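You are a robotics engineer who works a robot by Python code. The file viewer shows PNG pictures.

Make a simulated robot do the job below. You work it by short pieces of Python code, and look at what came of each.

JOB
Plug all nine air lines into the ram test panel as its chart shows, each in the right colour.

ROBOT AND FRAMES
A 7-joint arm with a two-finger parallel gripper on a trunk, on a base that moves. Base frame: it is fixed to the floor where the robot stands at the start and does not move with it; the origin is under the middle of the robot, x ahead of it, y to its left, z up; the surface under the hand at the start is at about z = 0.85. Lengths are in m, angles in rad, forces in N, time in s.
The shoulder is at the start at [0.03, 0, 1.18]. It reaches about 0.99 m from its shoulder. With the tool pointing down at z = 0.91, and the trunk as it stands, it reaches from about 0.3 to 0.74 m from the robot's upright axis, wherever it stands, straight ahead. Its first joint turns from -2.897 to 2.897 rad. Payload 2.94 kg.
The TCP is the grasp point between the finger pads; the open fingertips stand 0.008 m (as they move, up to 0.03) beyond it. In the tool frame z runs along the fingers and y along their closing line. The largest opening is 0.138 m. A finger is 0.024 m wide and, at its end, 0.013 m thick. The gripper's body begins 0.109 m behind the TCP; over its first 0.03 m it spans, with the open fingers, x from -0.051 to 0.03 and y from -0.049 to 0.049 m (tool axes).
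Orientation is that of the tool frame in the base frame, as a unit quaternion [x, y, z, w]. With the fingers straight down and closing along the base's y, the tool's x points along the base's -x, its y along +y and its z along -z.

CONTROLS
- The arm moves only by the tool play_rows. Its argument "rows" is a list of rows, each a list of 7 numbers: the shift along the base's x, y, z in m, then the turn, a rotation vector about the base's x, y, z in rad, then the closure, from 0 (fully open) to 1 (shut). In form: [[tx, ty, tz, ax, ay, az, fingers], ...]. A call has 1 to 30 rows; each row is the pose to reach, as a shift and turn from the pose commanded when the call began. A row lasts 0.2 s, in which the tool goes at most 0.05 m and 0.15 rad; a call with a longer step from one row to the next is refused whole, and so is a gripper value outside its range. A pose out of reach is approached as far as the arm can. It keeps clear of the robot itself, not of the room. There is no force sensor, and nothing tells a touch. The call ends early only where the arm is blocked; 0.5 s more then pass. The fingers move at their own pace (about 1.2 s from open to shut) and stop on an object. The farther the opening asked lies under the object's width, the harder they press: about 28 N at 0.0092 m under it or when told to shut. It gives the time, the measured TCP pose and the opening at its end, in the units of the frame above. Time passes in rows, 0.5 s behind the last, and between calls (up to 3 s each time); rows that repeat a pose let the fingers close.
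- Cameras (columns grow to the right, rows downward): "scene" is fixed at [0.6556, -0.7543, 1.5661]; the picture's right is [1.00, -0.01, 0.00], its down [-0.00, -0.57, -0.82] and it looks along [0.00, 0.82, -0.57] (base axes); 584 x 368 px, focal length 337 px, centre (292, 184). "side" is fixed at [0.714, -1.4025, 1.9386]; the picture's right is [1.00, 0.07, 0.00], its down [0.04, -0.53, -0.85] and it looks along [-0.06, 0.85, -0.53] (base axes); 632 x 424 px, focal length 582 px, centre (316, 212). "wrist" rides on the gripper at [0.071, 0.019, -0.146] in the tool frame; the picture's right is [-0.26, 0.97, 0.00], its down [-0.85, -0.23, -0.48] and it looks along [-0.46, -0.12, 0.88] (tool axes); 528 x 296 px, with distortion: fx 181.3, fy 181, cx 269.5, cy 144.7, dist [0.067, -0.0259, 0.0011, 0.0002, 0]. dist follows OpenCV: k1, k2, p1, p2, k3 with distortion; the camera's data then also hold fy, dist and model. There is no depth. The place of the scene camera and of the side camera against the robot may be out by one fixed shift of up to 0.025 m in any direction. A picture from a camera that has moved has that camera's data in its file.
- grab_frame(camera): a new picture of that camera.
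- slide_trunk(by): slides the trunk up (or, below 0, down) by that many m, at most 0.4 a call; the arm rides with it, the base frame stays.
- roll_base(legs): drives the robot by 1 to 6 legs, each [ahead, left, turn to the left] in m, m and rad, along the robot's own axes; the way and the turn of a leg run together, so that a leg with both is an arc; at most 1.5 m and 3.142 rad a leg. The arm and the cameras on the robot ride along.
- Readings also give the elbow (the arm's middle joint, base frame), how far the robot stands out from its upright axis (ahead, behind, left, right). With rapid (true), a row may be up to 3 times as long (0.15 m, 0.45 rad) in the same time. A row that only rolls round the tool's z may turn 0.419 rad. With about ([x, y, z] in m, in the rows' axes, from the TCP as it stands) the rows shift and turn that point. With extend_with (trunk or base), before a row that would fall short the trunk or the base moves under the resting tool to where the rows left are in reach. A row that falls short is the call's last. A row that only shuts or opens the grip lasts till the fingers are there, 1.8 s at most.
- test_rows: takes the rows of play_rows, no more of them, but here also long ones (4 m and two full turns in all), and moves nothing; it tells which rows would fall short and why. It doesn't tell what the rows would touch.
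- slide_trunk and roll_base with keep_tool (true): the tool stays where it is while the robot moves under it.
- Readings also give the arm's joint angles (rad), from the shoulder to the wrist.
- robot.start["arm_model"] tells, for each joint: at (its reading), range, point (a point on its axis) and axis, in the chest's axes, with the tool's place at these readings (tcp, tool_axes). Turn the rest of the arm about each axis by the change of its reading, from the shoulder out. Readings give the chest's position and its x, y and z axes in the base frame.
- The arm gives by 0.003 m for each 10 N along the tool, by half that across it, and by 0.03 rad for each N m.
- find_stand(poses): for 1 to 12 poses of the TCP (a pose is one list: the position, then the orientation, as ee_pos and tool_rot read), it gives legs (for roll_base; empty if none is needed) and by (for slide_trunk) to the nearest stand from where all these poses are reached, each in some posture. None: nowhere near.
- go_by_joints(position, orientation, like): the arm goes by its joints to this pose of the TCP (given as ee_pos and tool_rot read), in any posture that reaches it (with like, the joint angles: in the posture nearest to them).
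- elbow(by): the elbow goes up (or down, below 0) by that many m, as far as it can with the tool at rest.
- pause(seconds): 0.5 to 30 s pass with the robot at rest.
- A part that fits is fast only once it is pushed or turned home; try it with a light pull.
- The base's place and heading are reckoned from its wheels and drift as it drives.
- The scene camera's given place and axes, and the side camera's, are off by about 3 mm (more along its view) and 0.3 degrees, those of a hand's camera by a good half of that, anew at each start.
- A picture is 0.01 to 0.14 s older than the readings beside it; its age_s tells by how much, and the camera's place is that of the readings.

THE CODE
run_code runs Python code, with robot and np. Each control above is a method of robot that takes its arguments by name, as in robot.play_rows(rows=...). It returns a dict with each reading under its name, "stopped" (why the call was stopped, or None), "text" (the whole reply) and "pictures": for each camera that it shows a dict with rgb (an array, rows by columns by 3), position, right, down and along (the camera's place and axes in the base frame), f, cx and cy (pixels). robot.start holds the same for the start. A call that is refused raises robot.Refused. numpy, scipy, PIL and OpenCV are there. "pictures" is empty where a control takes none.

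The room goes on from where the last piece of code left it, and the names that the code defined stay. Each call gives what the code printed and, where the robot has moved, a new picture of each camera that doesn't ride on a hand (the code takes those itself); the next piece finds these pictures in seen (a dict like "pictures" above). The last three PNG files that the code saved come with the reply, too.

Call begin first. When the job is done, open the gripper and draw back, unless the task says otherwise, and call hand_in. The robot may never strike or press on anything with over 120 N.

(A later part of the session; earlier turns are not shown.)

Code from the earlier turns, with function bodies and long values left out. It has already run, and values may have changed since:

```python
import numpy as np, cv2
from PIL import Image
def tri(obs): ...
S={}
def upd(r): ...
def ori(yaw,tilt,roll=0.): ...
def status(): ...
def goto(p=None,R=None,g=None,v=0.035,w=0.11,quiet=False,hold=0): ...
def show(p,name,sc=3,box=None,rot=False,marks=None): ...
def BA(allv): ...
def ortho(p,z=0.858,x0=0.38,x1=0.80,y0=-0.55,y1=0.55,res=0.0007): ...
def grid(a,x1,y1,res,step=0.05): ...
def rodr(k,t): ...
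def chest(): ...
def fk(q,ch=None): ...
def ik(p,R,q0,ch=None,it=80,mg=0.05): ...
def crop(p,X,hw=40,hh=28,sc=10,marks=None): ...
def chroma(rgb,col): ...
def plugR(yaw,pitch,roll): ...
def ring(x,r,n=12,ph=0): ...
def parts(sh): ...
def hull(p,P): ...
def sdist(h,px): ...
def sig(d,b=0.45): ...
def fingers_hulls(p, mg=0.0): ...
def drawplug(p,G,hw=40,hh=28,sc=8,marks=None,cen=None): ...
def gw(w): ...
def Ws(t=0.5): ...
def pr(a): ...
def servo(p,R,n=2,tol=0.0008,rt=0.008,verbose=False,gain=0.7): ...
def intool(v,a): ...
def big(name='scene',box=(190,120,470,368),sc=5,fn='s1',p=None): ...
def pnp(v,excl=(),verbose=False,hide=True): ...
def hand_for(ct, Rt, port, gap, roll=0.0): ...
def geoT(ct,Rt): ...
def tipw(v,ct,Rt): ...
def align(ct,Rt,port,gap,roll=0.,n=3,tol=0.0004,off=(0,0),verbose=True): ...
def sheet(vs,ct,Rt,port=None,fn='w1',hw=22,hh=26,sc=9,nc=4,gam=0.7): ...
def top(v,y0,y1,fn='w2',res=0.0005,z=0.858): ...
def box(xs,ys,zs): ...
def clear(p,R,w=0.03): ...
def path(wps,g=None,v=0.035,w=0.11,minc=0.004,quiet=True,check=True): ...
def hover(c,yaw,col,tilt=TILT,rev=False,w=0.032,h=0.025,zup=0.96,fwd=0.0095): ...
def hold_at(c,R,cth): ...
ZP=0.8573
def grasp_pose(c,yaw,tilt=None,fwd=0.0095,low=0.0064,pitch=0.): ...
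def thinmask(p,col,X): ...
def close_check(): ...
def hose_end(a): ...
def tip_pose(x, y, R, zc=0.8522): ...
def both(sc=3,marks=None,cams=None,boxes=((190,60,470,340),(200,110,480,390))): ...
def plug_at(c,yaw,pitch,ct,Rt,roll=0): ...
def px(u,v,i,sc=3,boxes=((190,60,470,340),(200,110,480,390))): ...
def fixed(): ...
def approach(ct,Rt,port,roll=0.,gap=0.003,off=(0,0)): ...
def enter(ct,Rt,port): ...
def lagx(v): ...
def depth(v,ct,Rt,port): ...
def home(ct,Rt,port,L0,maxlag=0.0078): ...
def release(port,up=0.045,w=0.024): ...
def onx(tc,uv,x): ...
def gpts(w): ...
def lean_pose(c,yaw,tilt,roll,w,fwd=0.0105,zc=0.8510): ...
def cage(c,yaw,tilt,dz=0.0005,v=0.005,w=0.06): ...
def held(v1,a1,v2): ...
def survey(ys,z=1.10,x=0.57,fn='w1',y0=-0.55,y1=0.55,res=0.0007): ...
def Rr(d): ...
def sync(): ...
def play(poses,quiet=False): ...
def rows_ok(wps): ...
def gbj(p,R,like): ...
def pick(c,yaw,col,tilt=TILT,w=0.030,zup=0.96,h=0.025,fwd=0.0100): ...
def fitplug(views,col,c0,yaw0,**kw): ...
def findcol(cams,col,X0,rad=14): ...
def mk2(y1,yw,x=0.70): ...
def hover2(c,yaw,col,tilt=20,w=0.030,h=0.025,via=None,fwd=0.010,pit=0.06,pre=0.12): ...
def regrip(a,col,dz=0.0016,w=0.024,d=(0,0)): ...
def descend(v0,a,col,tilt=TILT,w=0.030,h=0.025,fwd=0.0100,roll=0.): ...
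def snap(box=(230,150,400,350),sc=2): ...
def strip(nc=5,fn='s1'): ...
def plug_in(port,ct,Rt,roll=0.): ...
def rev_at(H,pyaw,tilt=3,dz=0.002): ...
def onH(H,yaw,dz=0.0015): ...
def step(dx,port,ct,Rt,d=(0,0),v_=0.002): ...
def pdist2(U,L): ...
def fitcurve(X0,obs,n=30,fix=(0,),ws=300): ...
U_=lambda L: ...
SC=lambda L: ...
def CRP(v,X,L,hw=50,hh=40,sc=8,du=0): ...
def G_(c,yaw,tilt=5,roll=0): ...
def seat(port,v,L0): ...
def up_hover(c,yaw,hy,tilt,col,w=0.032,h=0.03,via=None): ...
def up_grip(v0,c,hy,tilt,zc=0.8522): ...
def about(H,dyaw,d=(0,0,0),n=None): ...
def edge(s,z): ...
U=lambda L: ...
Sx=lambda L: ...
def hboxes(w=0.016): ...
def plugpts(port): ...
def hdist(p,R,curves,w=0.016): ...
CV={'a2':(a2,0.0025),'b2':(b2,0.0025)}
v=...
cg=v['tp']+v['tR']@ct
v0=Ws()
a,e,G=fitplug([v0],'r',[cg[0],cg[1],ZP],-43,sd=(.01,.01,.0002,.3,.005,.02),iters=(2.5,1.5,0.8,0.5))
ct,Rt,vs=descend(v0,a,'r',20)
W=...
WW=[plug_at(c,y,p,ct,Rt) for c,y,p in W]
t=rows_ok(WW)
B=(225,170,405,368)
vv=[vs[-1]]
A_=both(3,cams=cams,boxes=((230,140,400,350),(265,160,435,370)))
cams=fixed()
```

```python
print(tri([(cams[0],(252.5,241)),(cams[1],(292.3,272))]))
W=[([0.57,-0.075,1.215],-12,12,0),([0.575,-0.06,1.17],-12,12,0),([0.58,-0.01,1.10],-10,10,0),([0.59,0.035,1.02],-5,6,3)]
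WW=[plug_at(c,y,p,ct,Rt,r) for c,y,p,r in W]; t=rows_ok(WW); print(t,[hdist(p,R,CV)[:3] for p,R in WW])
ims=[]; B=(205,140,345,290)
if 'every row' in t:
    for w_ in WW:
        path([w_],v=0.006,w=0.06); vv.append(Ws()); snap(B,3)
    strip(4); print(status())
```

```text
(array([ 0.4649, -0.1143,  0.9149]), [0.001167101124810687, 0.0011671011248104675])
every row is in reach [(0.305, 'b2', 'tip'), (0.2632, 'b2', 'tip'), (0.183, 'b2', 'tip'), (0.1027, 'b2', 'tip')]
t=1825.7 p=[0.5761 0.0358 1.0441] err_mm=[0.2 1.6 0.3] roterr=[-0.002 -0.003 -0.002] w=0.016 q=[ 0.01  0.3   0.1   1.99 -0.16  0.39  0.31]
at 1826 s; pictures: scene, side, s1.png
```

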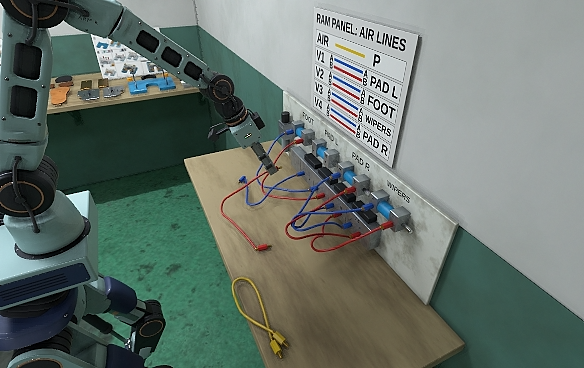

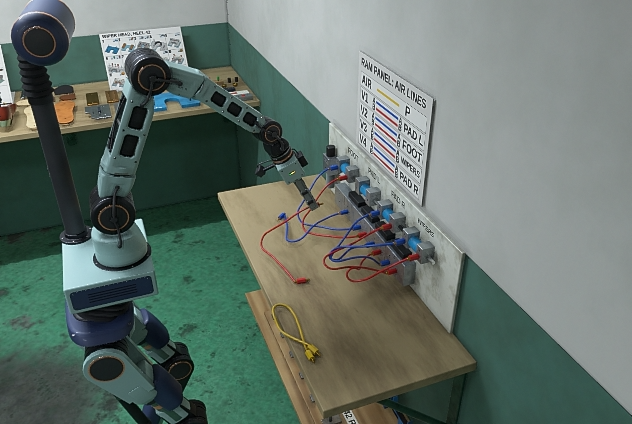

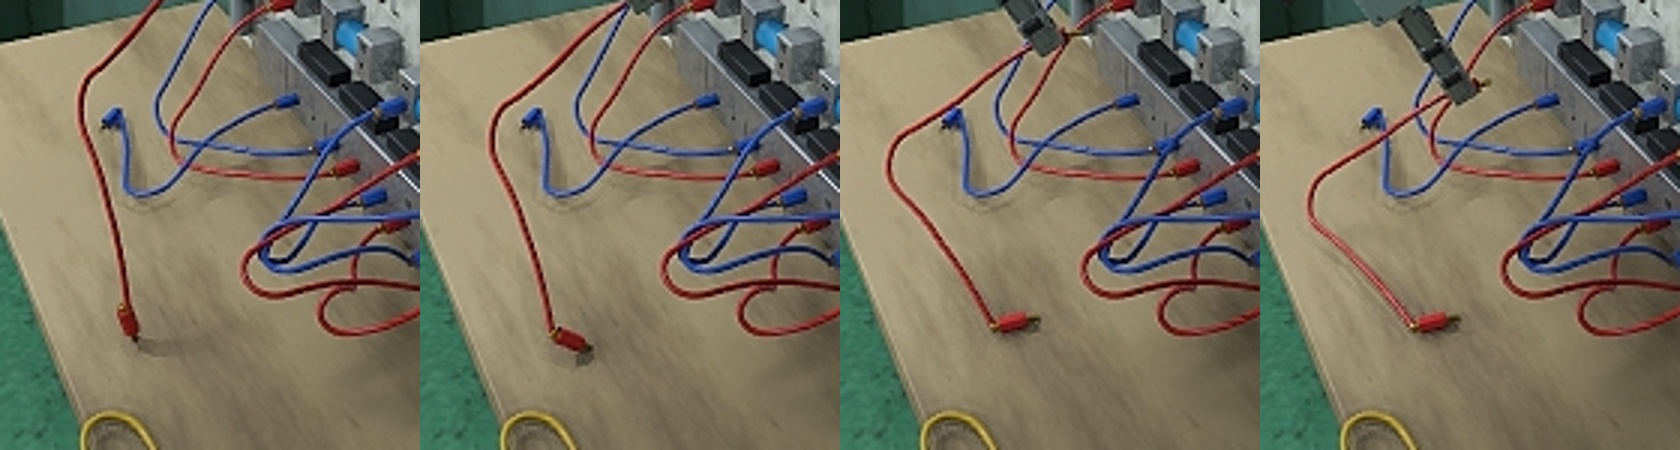

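```python
CV['V1A']=(plugpts('V1A'),0.008)
W=[([0.63,0.05,0.965],0,2,8),([0.69,0.08,0.935],0,0,10),([0.705,0.098,0.905],0,0,10)]
WW=[plug_at(c,y,p,ct,Rt,r) for c,y,p,r in W]; t=rows_ok(WW+[hand_for(ct,Rt,'V1B',-0.02,10)]); print(t,[hdist(p,R,CV)[:3] for p,R in WW])
ims=[]; B=(205,140,345,290)
if 'every row' in t:
    for w_ in WW:
        path([w_],v=0.007,w=0.06); vv.append(Ws()); snap(B,3)
    port='V1B'; v=approach(ct,Rt,port,10); L0=lagx(v); print(status()); snap(B,3)
    strip(4); show(v,'w2',rot=True,sc=2); sheet([vv[0],v],ct,Rt,port,sc=14);
```

```text
every row is in reach [(0.0537, 'a2', 'tip'), (0.0202, 'a2', 'tip'), (0.0141, 'a2', 'kn')]
clear at home (0.0022, 'tip')
   align 0 [ 0.2  -0.1  -0.05] [ 0.001  0.001 -0.008]
t=1836.0 p=[0.7081 0.0935 0.9261] err_mm=[ 0.7 -1.6  1. ] roterr=[-0.002 -0.001  0.008] w=0.016 q=[ 0.05  0.86  0.22  1.4  -0.05  0.52  0.12]
at 1836 s; pictures: scene, side, s1.png, w2.png, w1.png
```

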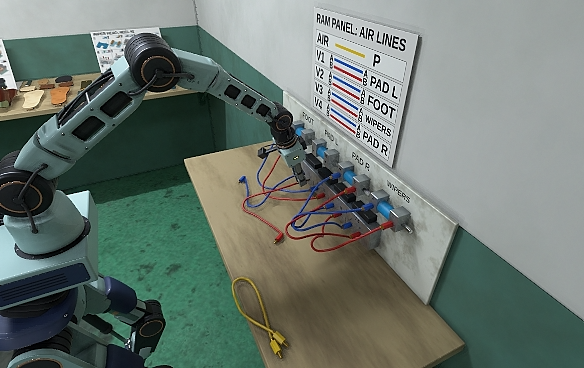

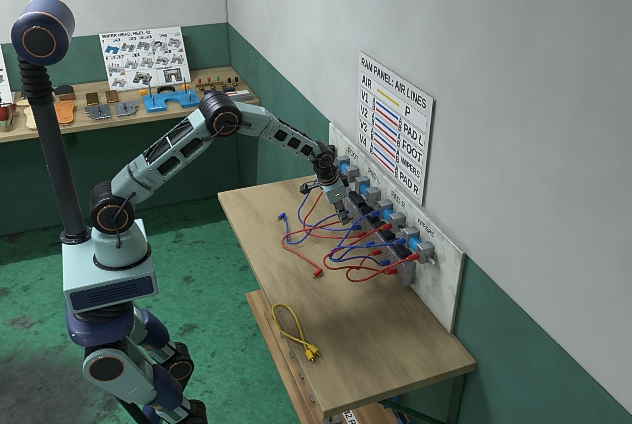

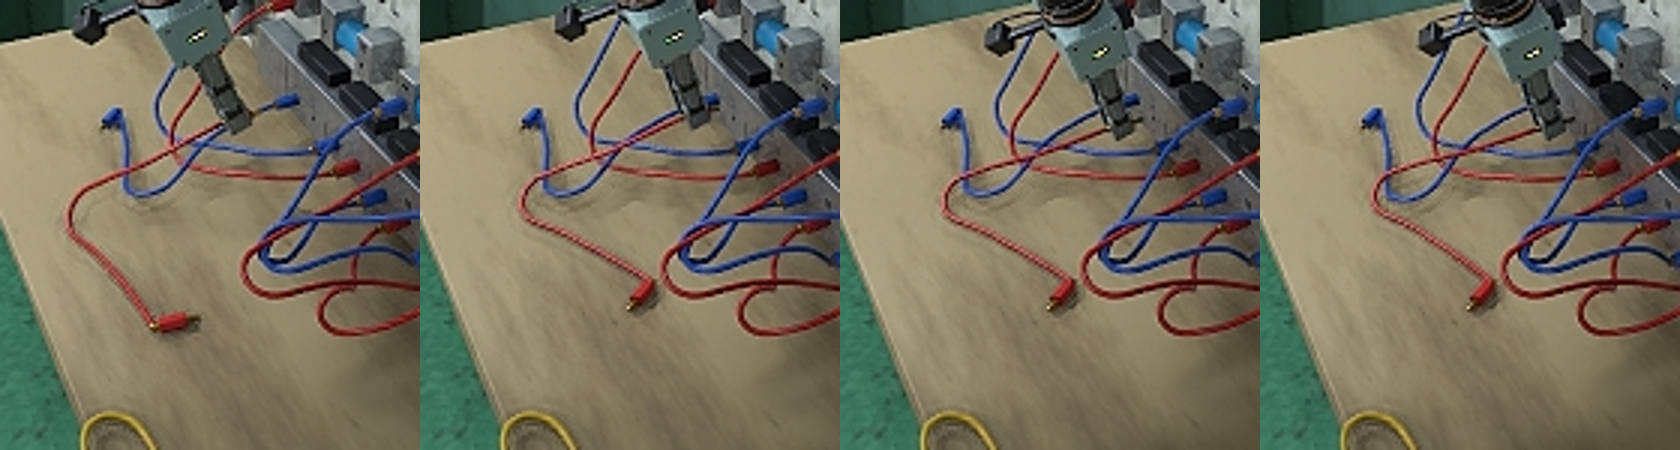

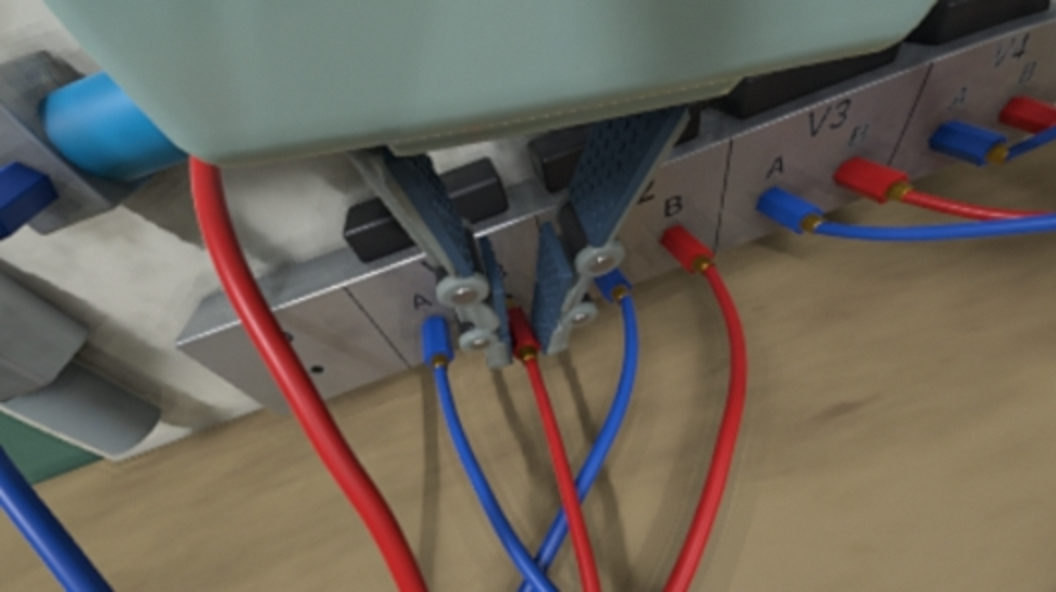

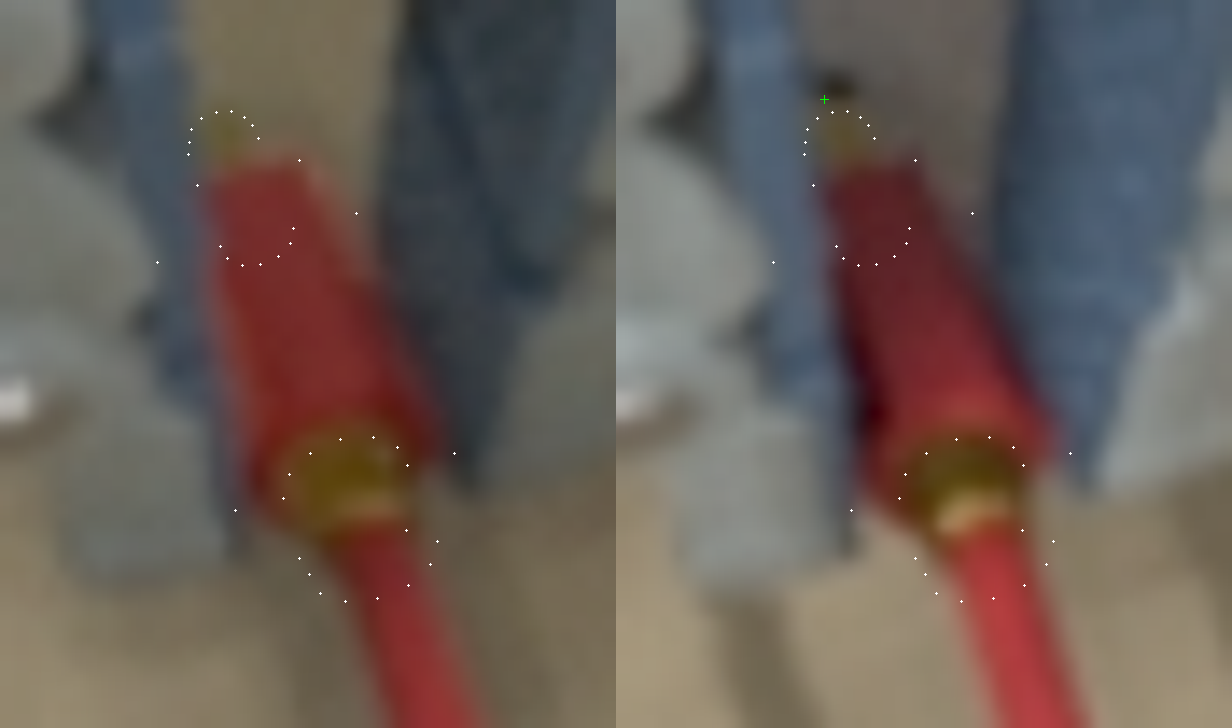

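```python
def seat(port,v,L0):
    vv=[v]+enter(ct,Rt,port); vv.append(step(0.002,port,ct,Rt)); ok=False
    if depth(vv[-1],ct,Rt,port)>0.0038:
        vs2,d1,d2=home(ct,Rt,port,L0); vv+=vs2[-1:]; ok=d2>0.0112
    sheet(vv,ct,Rt,port,nc=5); print('OK' if ok else 'NOT SEATED'); return ok
ok=seat(port,v,L0)
```

```text
step 1 tip-port [0.2 0.1 0.4] lag [ 0.4 -1.   1.6] rot [-0.001 -0.003  0.006] w 0.016
   step 1 tip-port [1.8 0.2 0.3] lag [-1.4 -1.   1.7] rot [-0.002  0.001  0.007] w 0.016
   step 1 tip-port [4.7 0.1 0.4] lag [-0.6 -1.   1.8] rot [-0.002  0.001  0.007] w 0.016
   step 1 tip-port [5.9 0.4 0. ] lag [-1.7 -0.7  1.6] rot [-0.002  0.006  0.007] w 0.016
   step 1 tip-port [ 6.1 -0.   0.7] lag [-3.9 -1.2  2.4] rot [-0.003  0.008  0.008] w 0.016
   step 1 tip-port [ 8.1  0.8 -0.6] lag [-4.4 -0.3  1.3] rot [-0.004  0.013  0.006] w 0.016
   step 1 tip-port [10.   0.6 -0.7] lag [-4.9 -0.5  1.2] rot [-0.004  0.014  0.007] w 0.016
   step 1 tip-port [12.1  0.6 -0.8] lag [-5.3 -0.7  1.2] rot [-0.002  0.016  0.011] w 0.016
   step 1 tip-port [12.1  0.7 -1. ] lag [-7.6 -0.6  1.2] rot [-0.003  0.021  0.011] w 0.016
   step 1 tip-port [12.2  0.6 -0.2] lag [ 2.5 -0.5  1.1] rot [-0.003 -0.002  0.006] w 0.016
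depth pushed 12.1, pulled 12.2, pull lag 1.5
OK
at 1849 s; pictures: scene, side, w1.png
```

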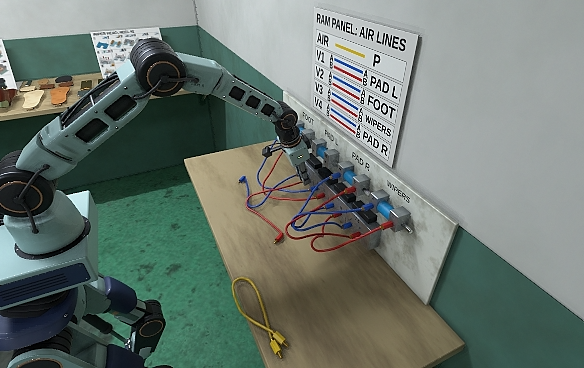

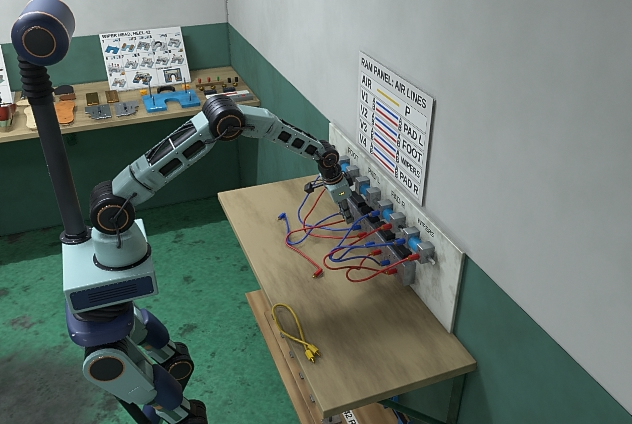

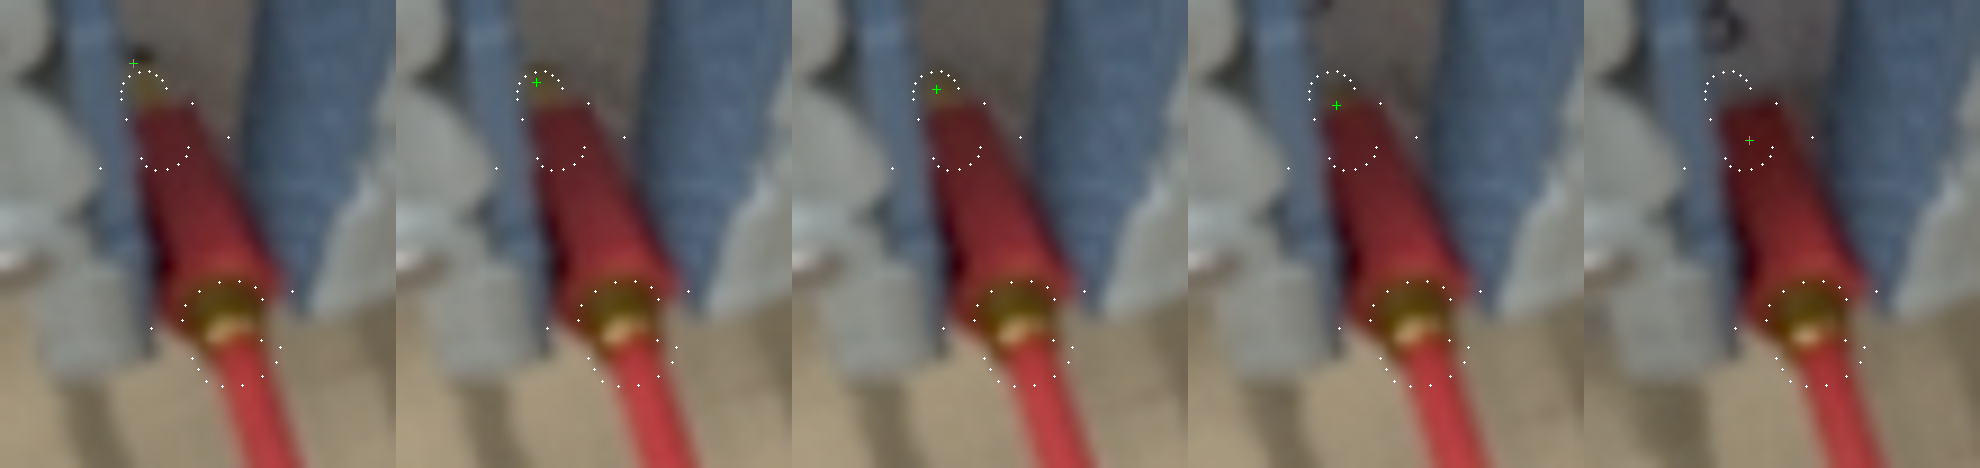

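```python
release('V1B',up=0.07)
path([([0.65,0.06,1.07],ori(0,15,5)),([0.53,0.05,1.10],ori(0,3))],v=0.03); goto(g=0,quiet=True)
va=pnp(Ws(),hide=False); show(va,'w1',rot=True,sc=3); top(va,-0.2,0.3,res=0.0004)
Image.fromarray(both(4,boxes=((190,120,390,270),(230,160,430,310)))).save('s2.png')
```

```text
at 1855 s; pictures: scene, side, w1.png, w2.png, s2.png
```

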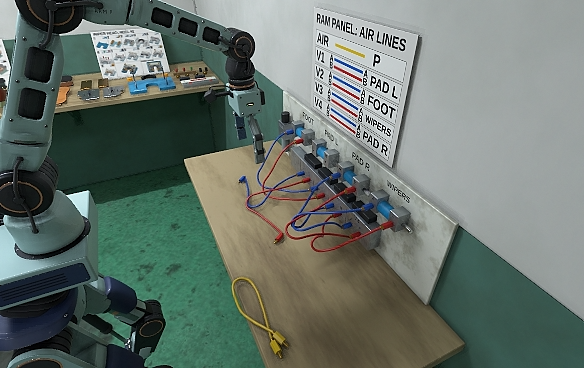

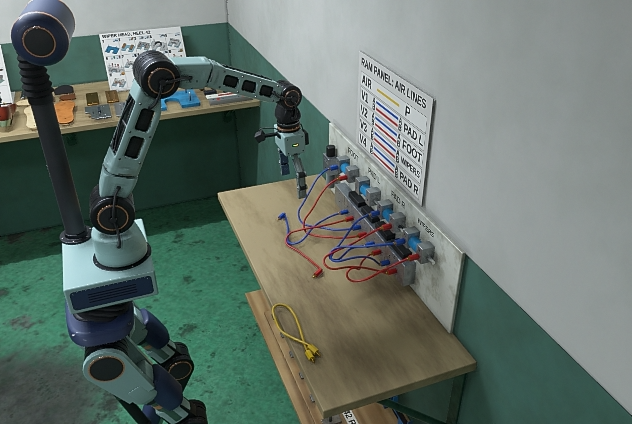

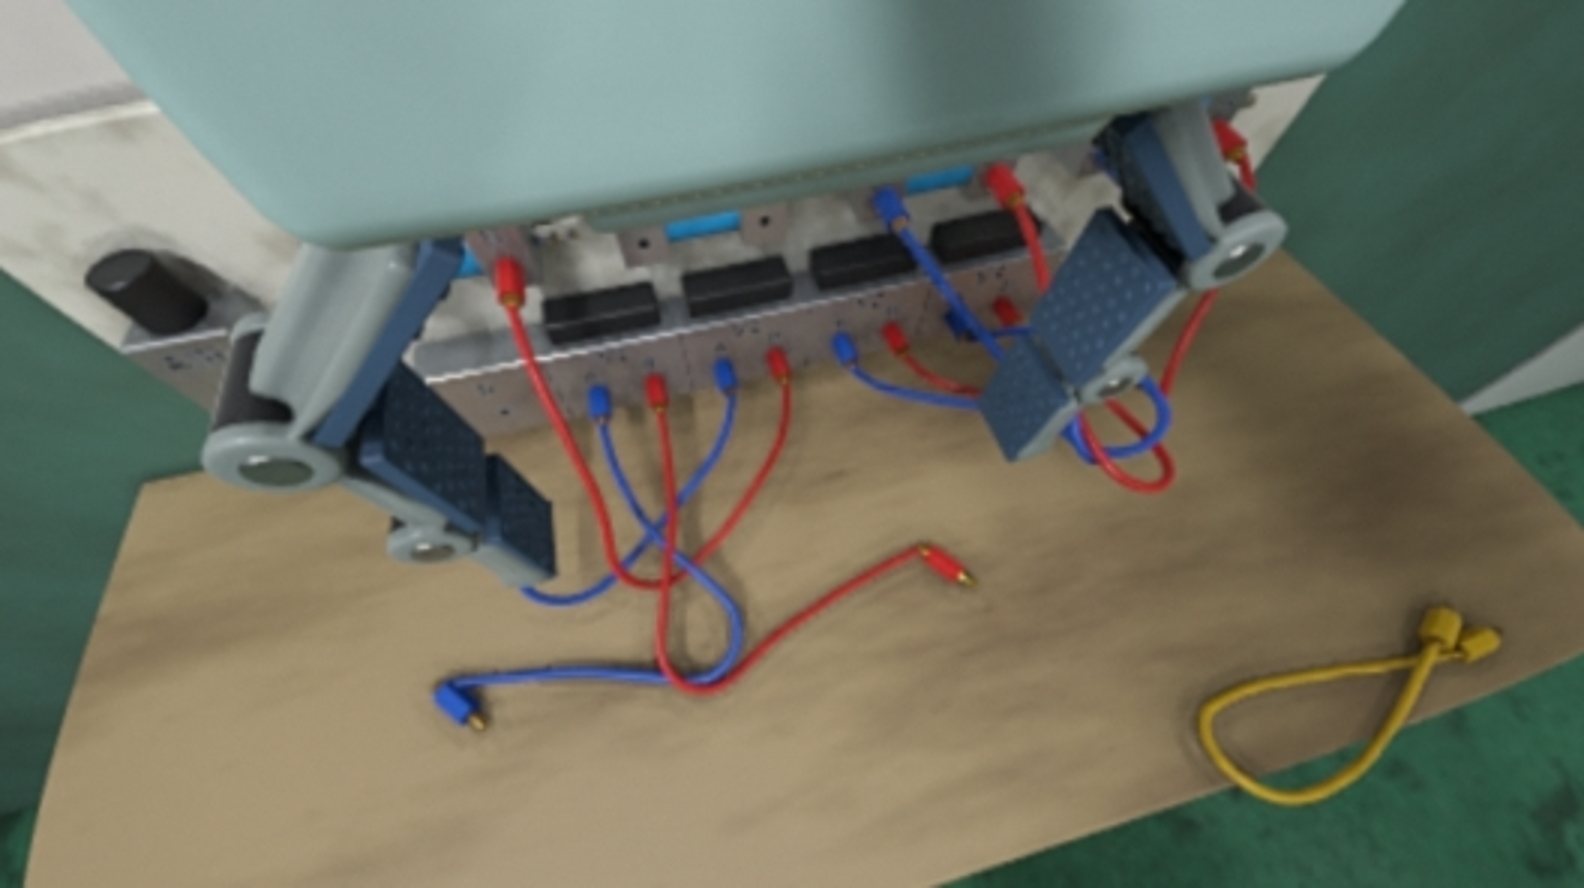

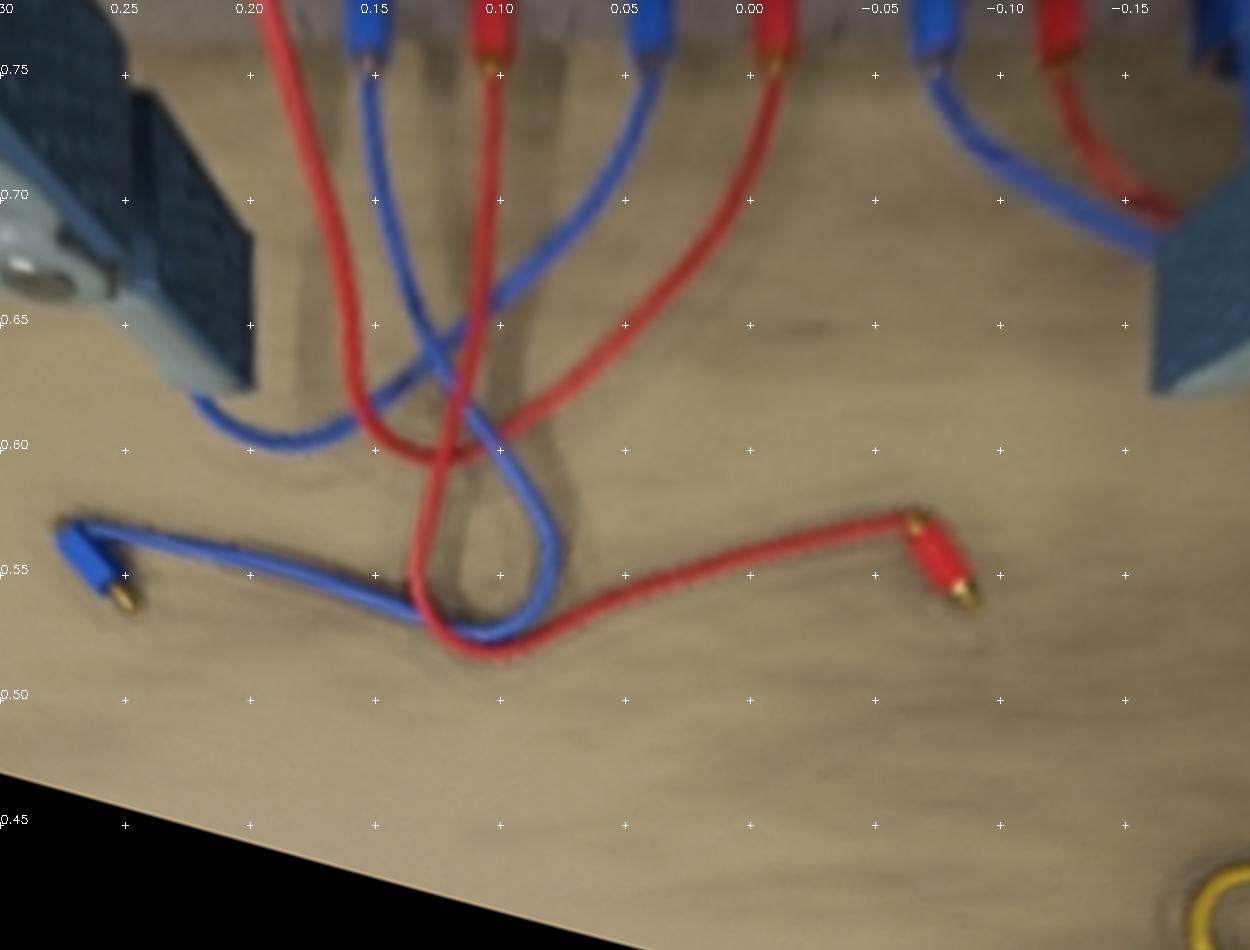

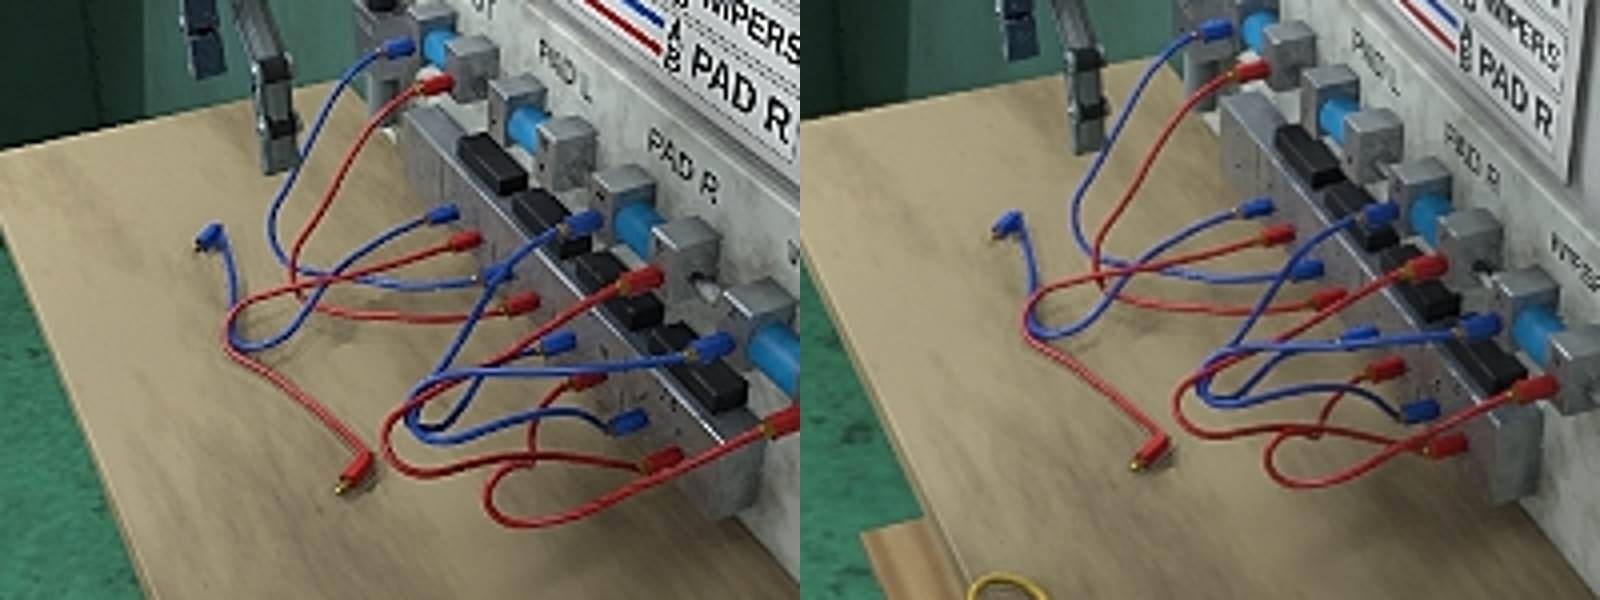

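```python
goto(g=gw(0.03),quiet=True)
v0,a,G=hover2([0.558,-0.076,ZP],-143,'r',tilt=20,pre=0.001,via=[([0.53,-0.04,1.05],ori(-90,8)),([0.55,-0.06,1.0],ori(-140,18))])
```

```text
clear at grasp (0.0334, 'kn')
c=[ 0.5594 -0.0763  0.8573] ypr=[-146.4   -0.     0. ] 0.063 t=1864.1 p=[ 0.5665 -0.0679  0.91  ] err_mm=[-0.7  1.2  1.8] roterr=[0.007 0.003 0.005] w=0.0296 q=[-0.18  0.96 -0.34  1.28  0.06  1.21  2.4 ]
at 1864 s; pictures: scene, side, w1.png, w2.png
```

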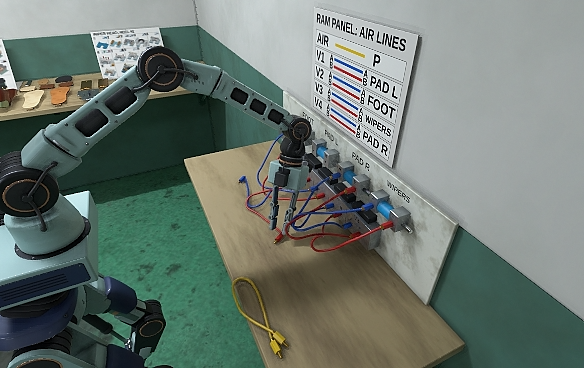

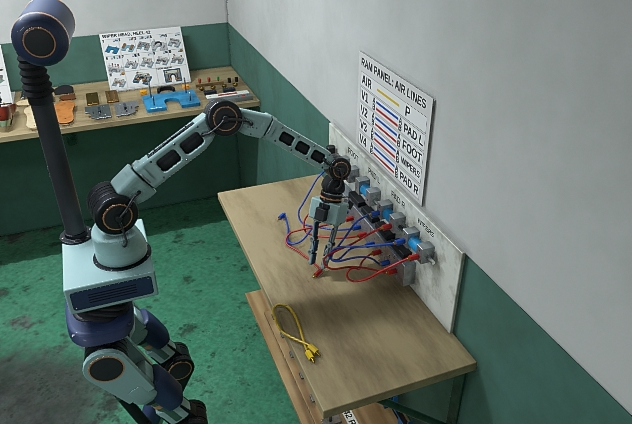

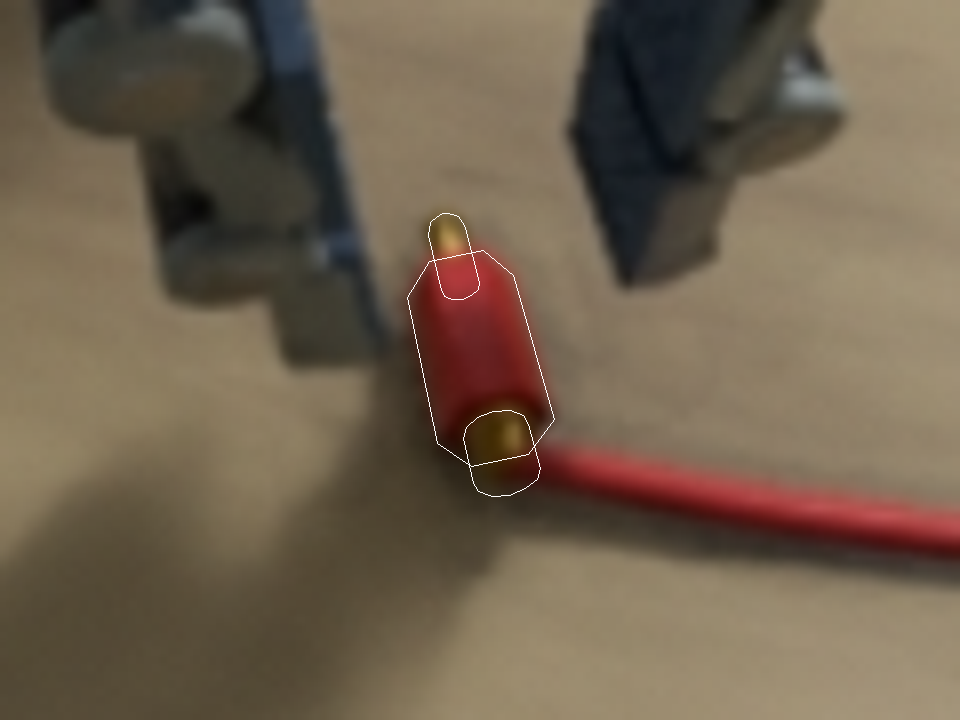

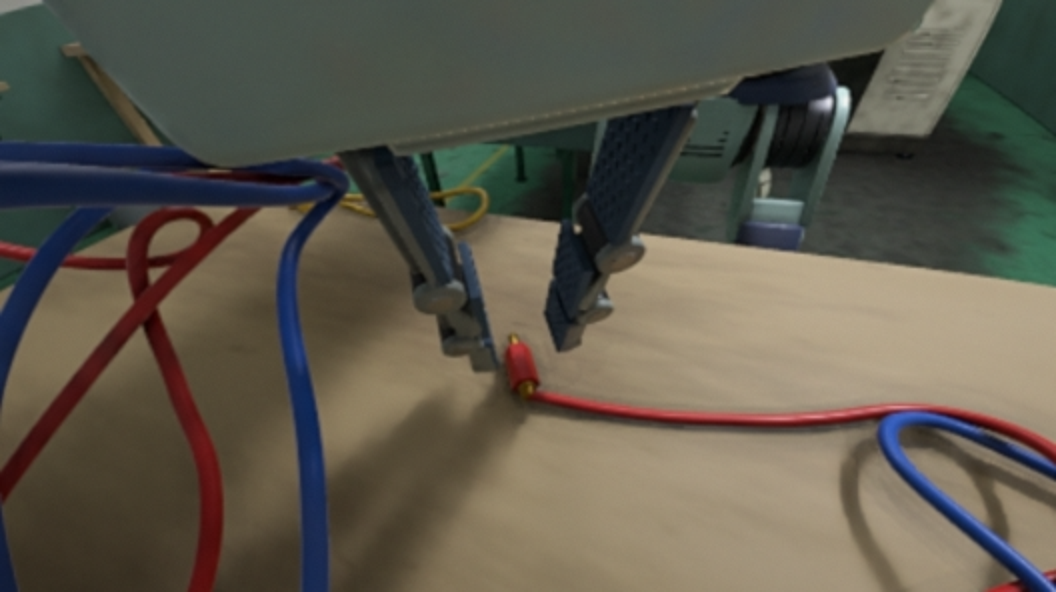

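```python
ct,Rt,vs=descend(v0,a,'r',20); print(ct)
H=a[:2]-0.02*np.array([np.cos(a[3]),np.sin(a[3])])
W=[onH(H+[-0.002*i,0],y) for i,y in enumerate((-130,-115,-100,-85))]; t=rows_ok(W); print(t)
if 'every row' in t:
    path(W,v=0.008,w=0.07,minc=0.001); v=Ws(); vs.append(v); show(v,'w2',rot=True,sc=2)
sheet(vs,ct,Rt,fn='w1'); print(status())
```

```text
low c=[ 0.5596 -0.077   0.8573] ypr=[-146.5   -0.     0. ] 0.092 corner z 0.8515 [-0.0021  0.0001  0.029 ]
closed t=1868.4 p=[ 0.5691 -0.0702  0.8833] err_mm=[-0.6  0.3  1.4] roterr=[0.008 0.002 0.006] w=0.016 q=[-0.16  1.02 -0.34  1.24  0.09  1.19  2.44]
[-0.0021  0.0008  0.029 ]
every row is in reach
t=1872.7 p=[ 0.5706 -0.0728  0.8863] err_mm=[0.7 0.6 1. ] roterr=[-0.002  0.002  0.005] w=0.016 q=[-0.2   0.8  -0.22  1.64 -0.29  0.71  1.74]
at 1873 s; pictures: scene, side, w2.png, w1.png
```

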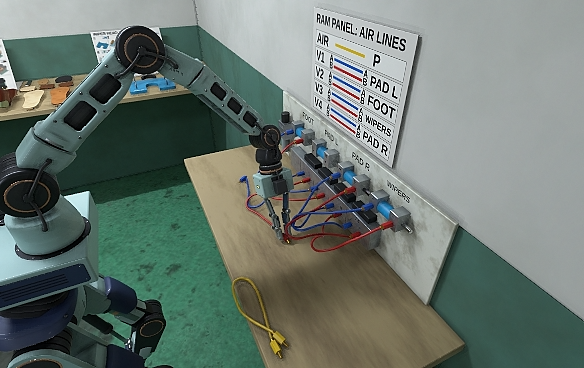

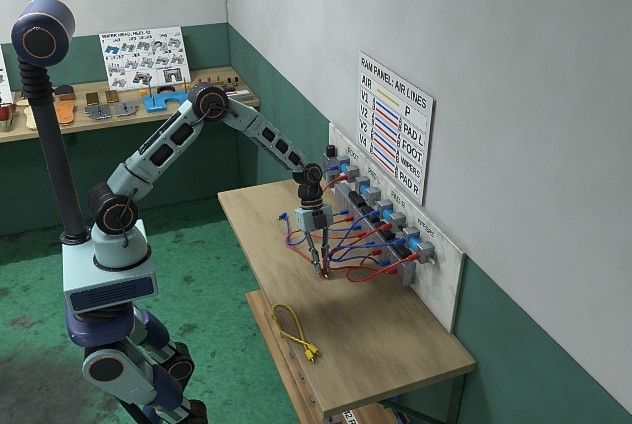

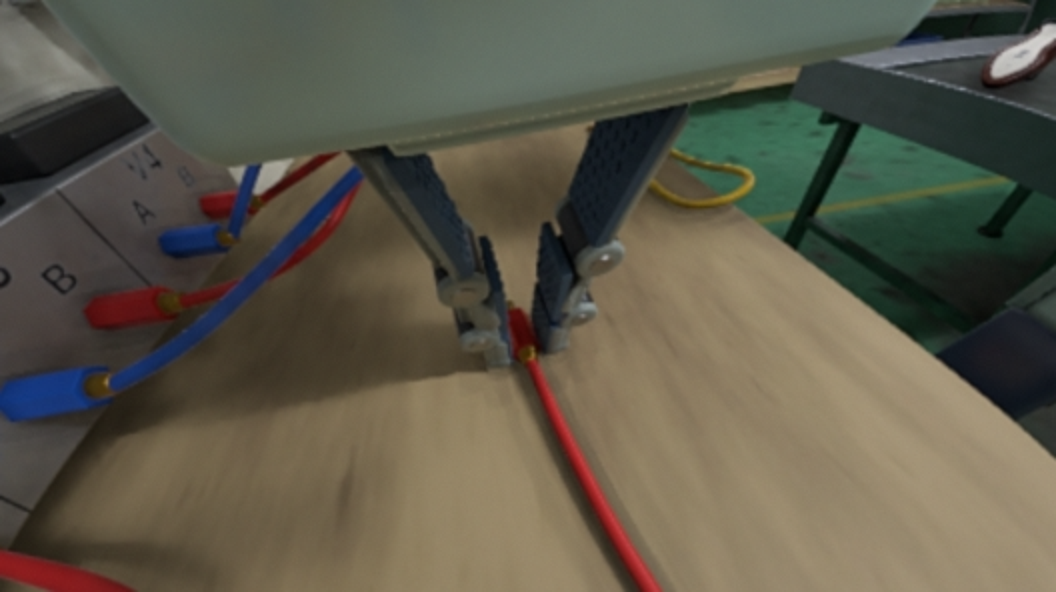

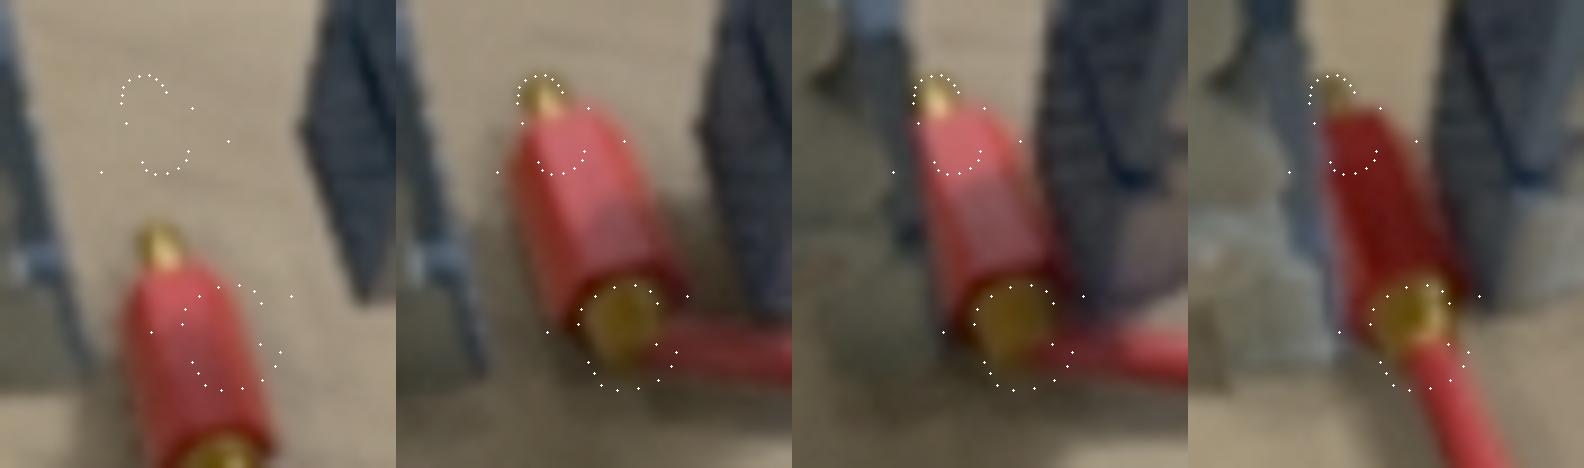

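```python
W=[([0.567,-0.075,0.90],-82,3),([0.575,-0.05,0.98],-60,10),([0.62,-0.02,1.03],-30,10),([0.685,0.0,1.03],-6,2)]
WW=[plug_at(c,y,p,ct,Rt) for c,y,p in W]; t=rows_ok(WW); print(t)
ims=[]; B=(215,130,355,270); vv=[vs[-1]]
if 'every row' in t:
    for w_ in WW:
        path([w_],v=0.010,w=0.07); vv.append(Ws()); snap(B,3)
    port='LB'; v=approach(ct,Rt,port,0); L0=lagx(v); print(status())
    strip(4); show(v,'w2',rot=True,sc=2); sheet([vv[0],v],ct,Rt,port,sc=14);
```

```text
every row is in reach
clear at home (0.003, 'tip')
   align 2 [-0.33 -1.25 -0.09] [ 0.001  0.006 -0.002]
   align 2 [ 0.16 -0.3  -0.16] [ 0.001  0.006 -0.002]
t=1885.7 p=[0.7079 0.0025 1.0509] err_mm=[ 1.5 -0.7  1.2] roterr=[-0.001 -0.006  0.001] w=0.016 q=[ 0.18  0.68  0.29  1.33 -0.27  0.81  0.17]
Traceback (most recent call last):
  File "code261", line 9, in <module>
    strip(4); show(v,'w2',rot=True,sc=2); sheet([vv[0],v],ct,Rt,port,sc=14);
                                          ~~~~~^^^^^^^^^^^^^^^^^^^^^^^^^^^^
  File "code19", line 20, in sheet
    a=show(v2,None,sc=sc,box=box,marks=None if port is None else proj(v,PORT[port])).copy()
      ~~~~^^^^^^^^^^^^^^^^^^^^^^^^^^^^^^^^^^^^^^^^^^^^^^^^^^^^^^^^^^^^^^^^^^^^^^^^^^
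  File "code4", line 59, in show
    for u,v in marks: cv2.drawMarker(a,(int(round((u-x0+.5)*sc-.5)),int(round((v-y0+.5)*sc-.5))),(0,255,0),cv2.MARKER_CROSS,9,1)
                      ~~~~~~~~~~~~~~^^^^^^^^^^^^^^^^^^^^^^^^^^^^^^^^^^^^^^^^^^^^^^^^^^^^^^^^^^^^^^^^^^^^^^^^^^^^^^^^^^^^^^^^^^^^
cv2.error: OpenCV(4.12.0) :-1: error: (-5:Bad argument) in function 'drawMarker'
> Overload resolution failed:
>  - Can't parse 'position'. Sequence item with index 0 has a wrong type
>  - Can't parse 'position'. Sequence item with index 0 has a wrong type
at 1886 s; pictures: scene, side, s1.png, w2.png
```

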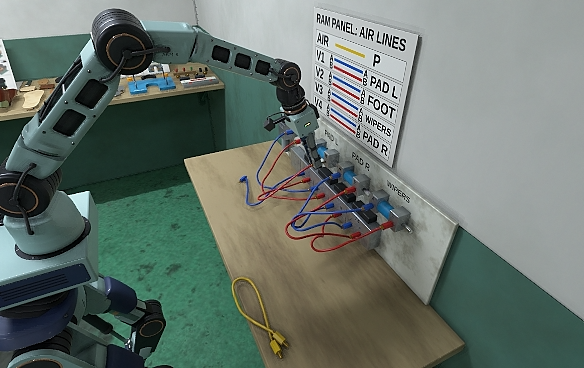

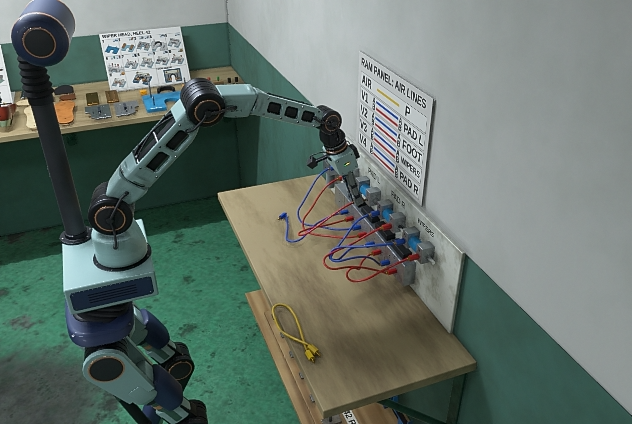

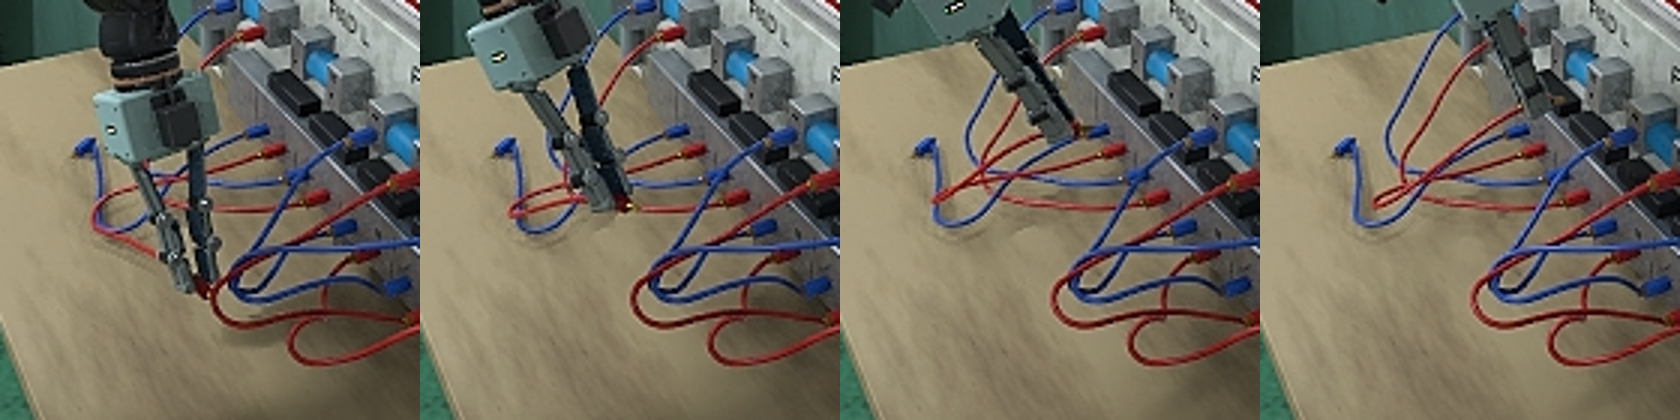

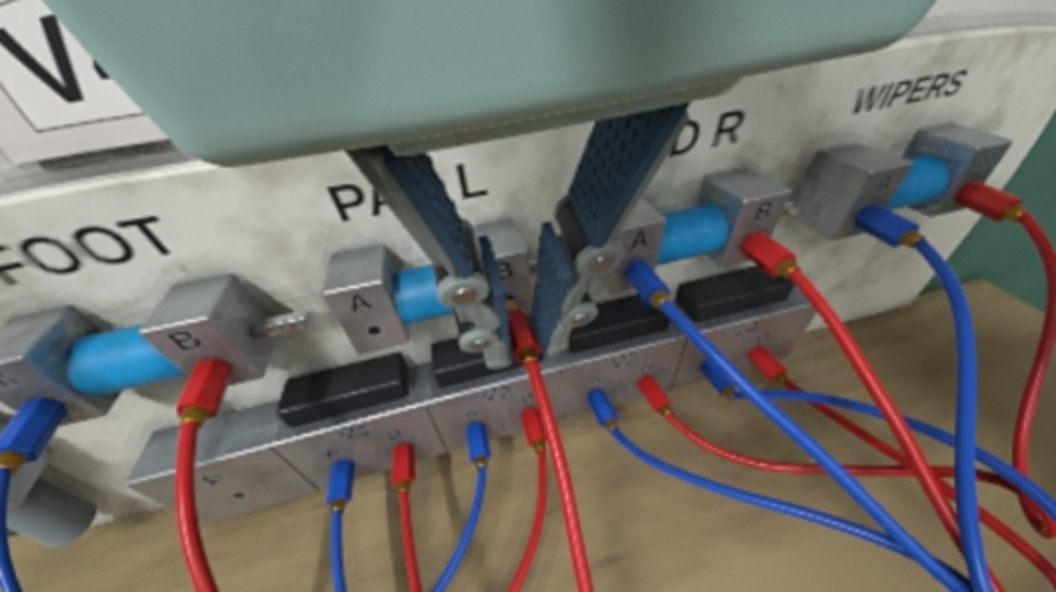

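```python
sheet([v],ct,Rt,port,sc=14);
```

```text
at 1886 s; pictures: w1.png
```

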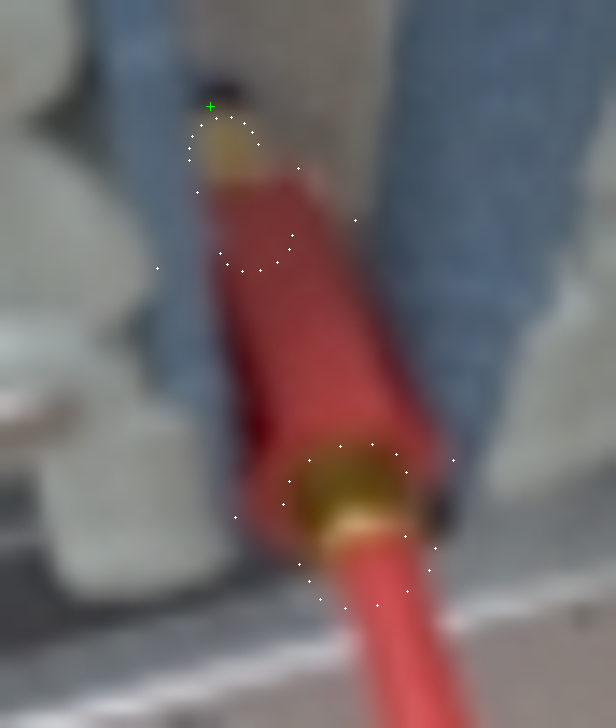

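```python
ok=seat(port,v,L0)
```

```text
step 2 tip-port [ 0.5  0.2 -0.3] lag [ 0.9 -0.3  0.8] rot [-0.001 -0.006  0.002] w 0.016
   step 2 tip-port [ 2.5 -0.2  0.5] lag [-0.5 -0.6  1.7] rot [-0.003 -0.004 -0.   ] w 0.016
   step 2 tip-port [ 3.7 -0.1  0.2] lag [-1.3 -0.6  1.6] rot [-0.002 -0.001  0.001] w 0.016
NOT SEATED
at 1890 s; pictures: scene, side, w1.png
```

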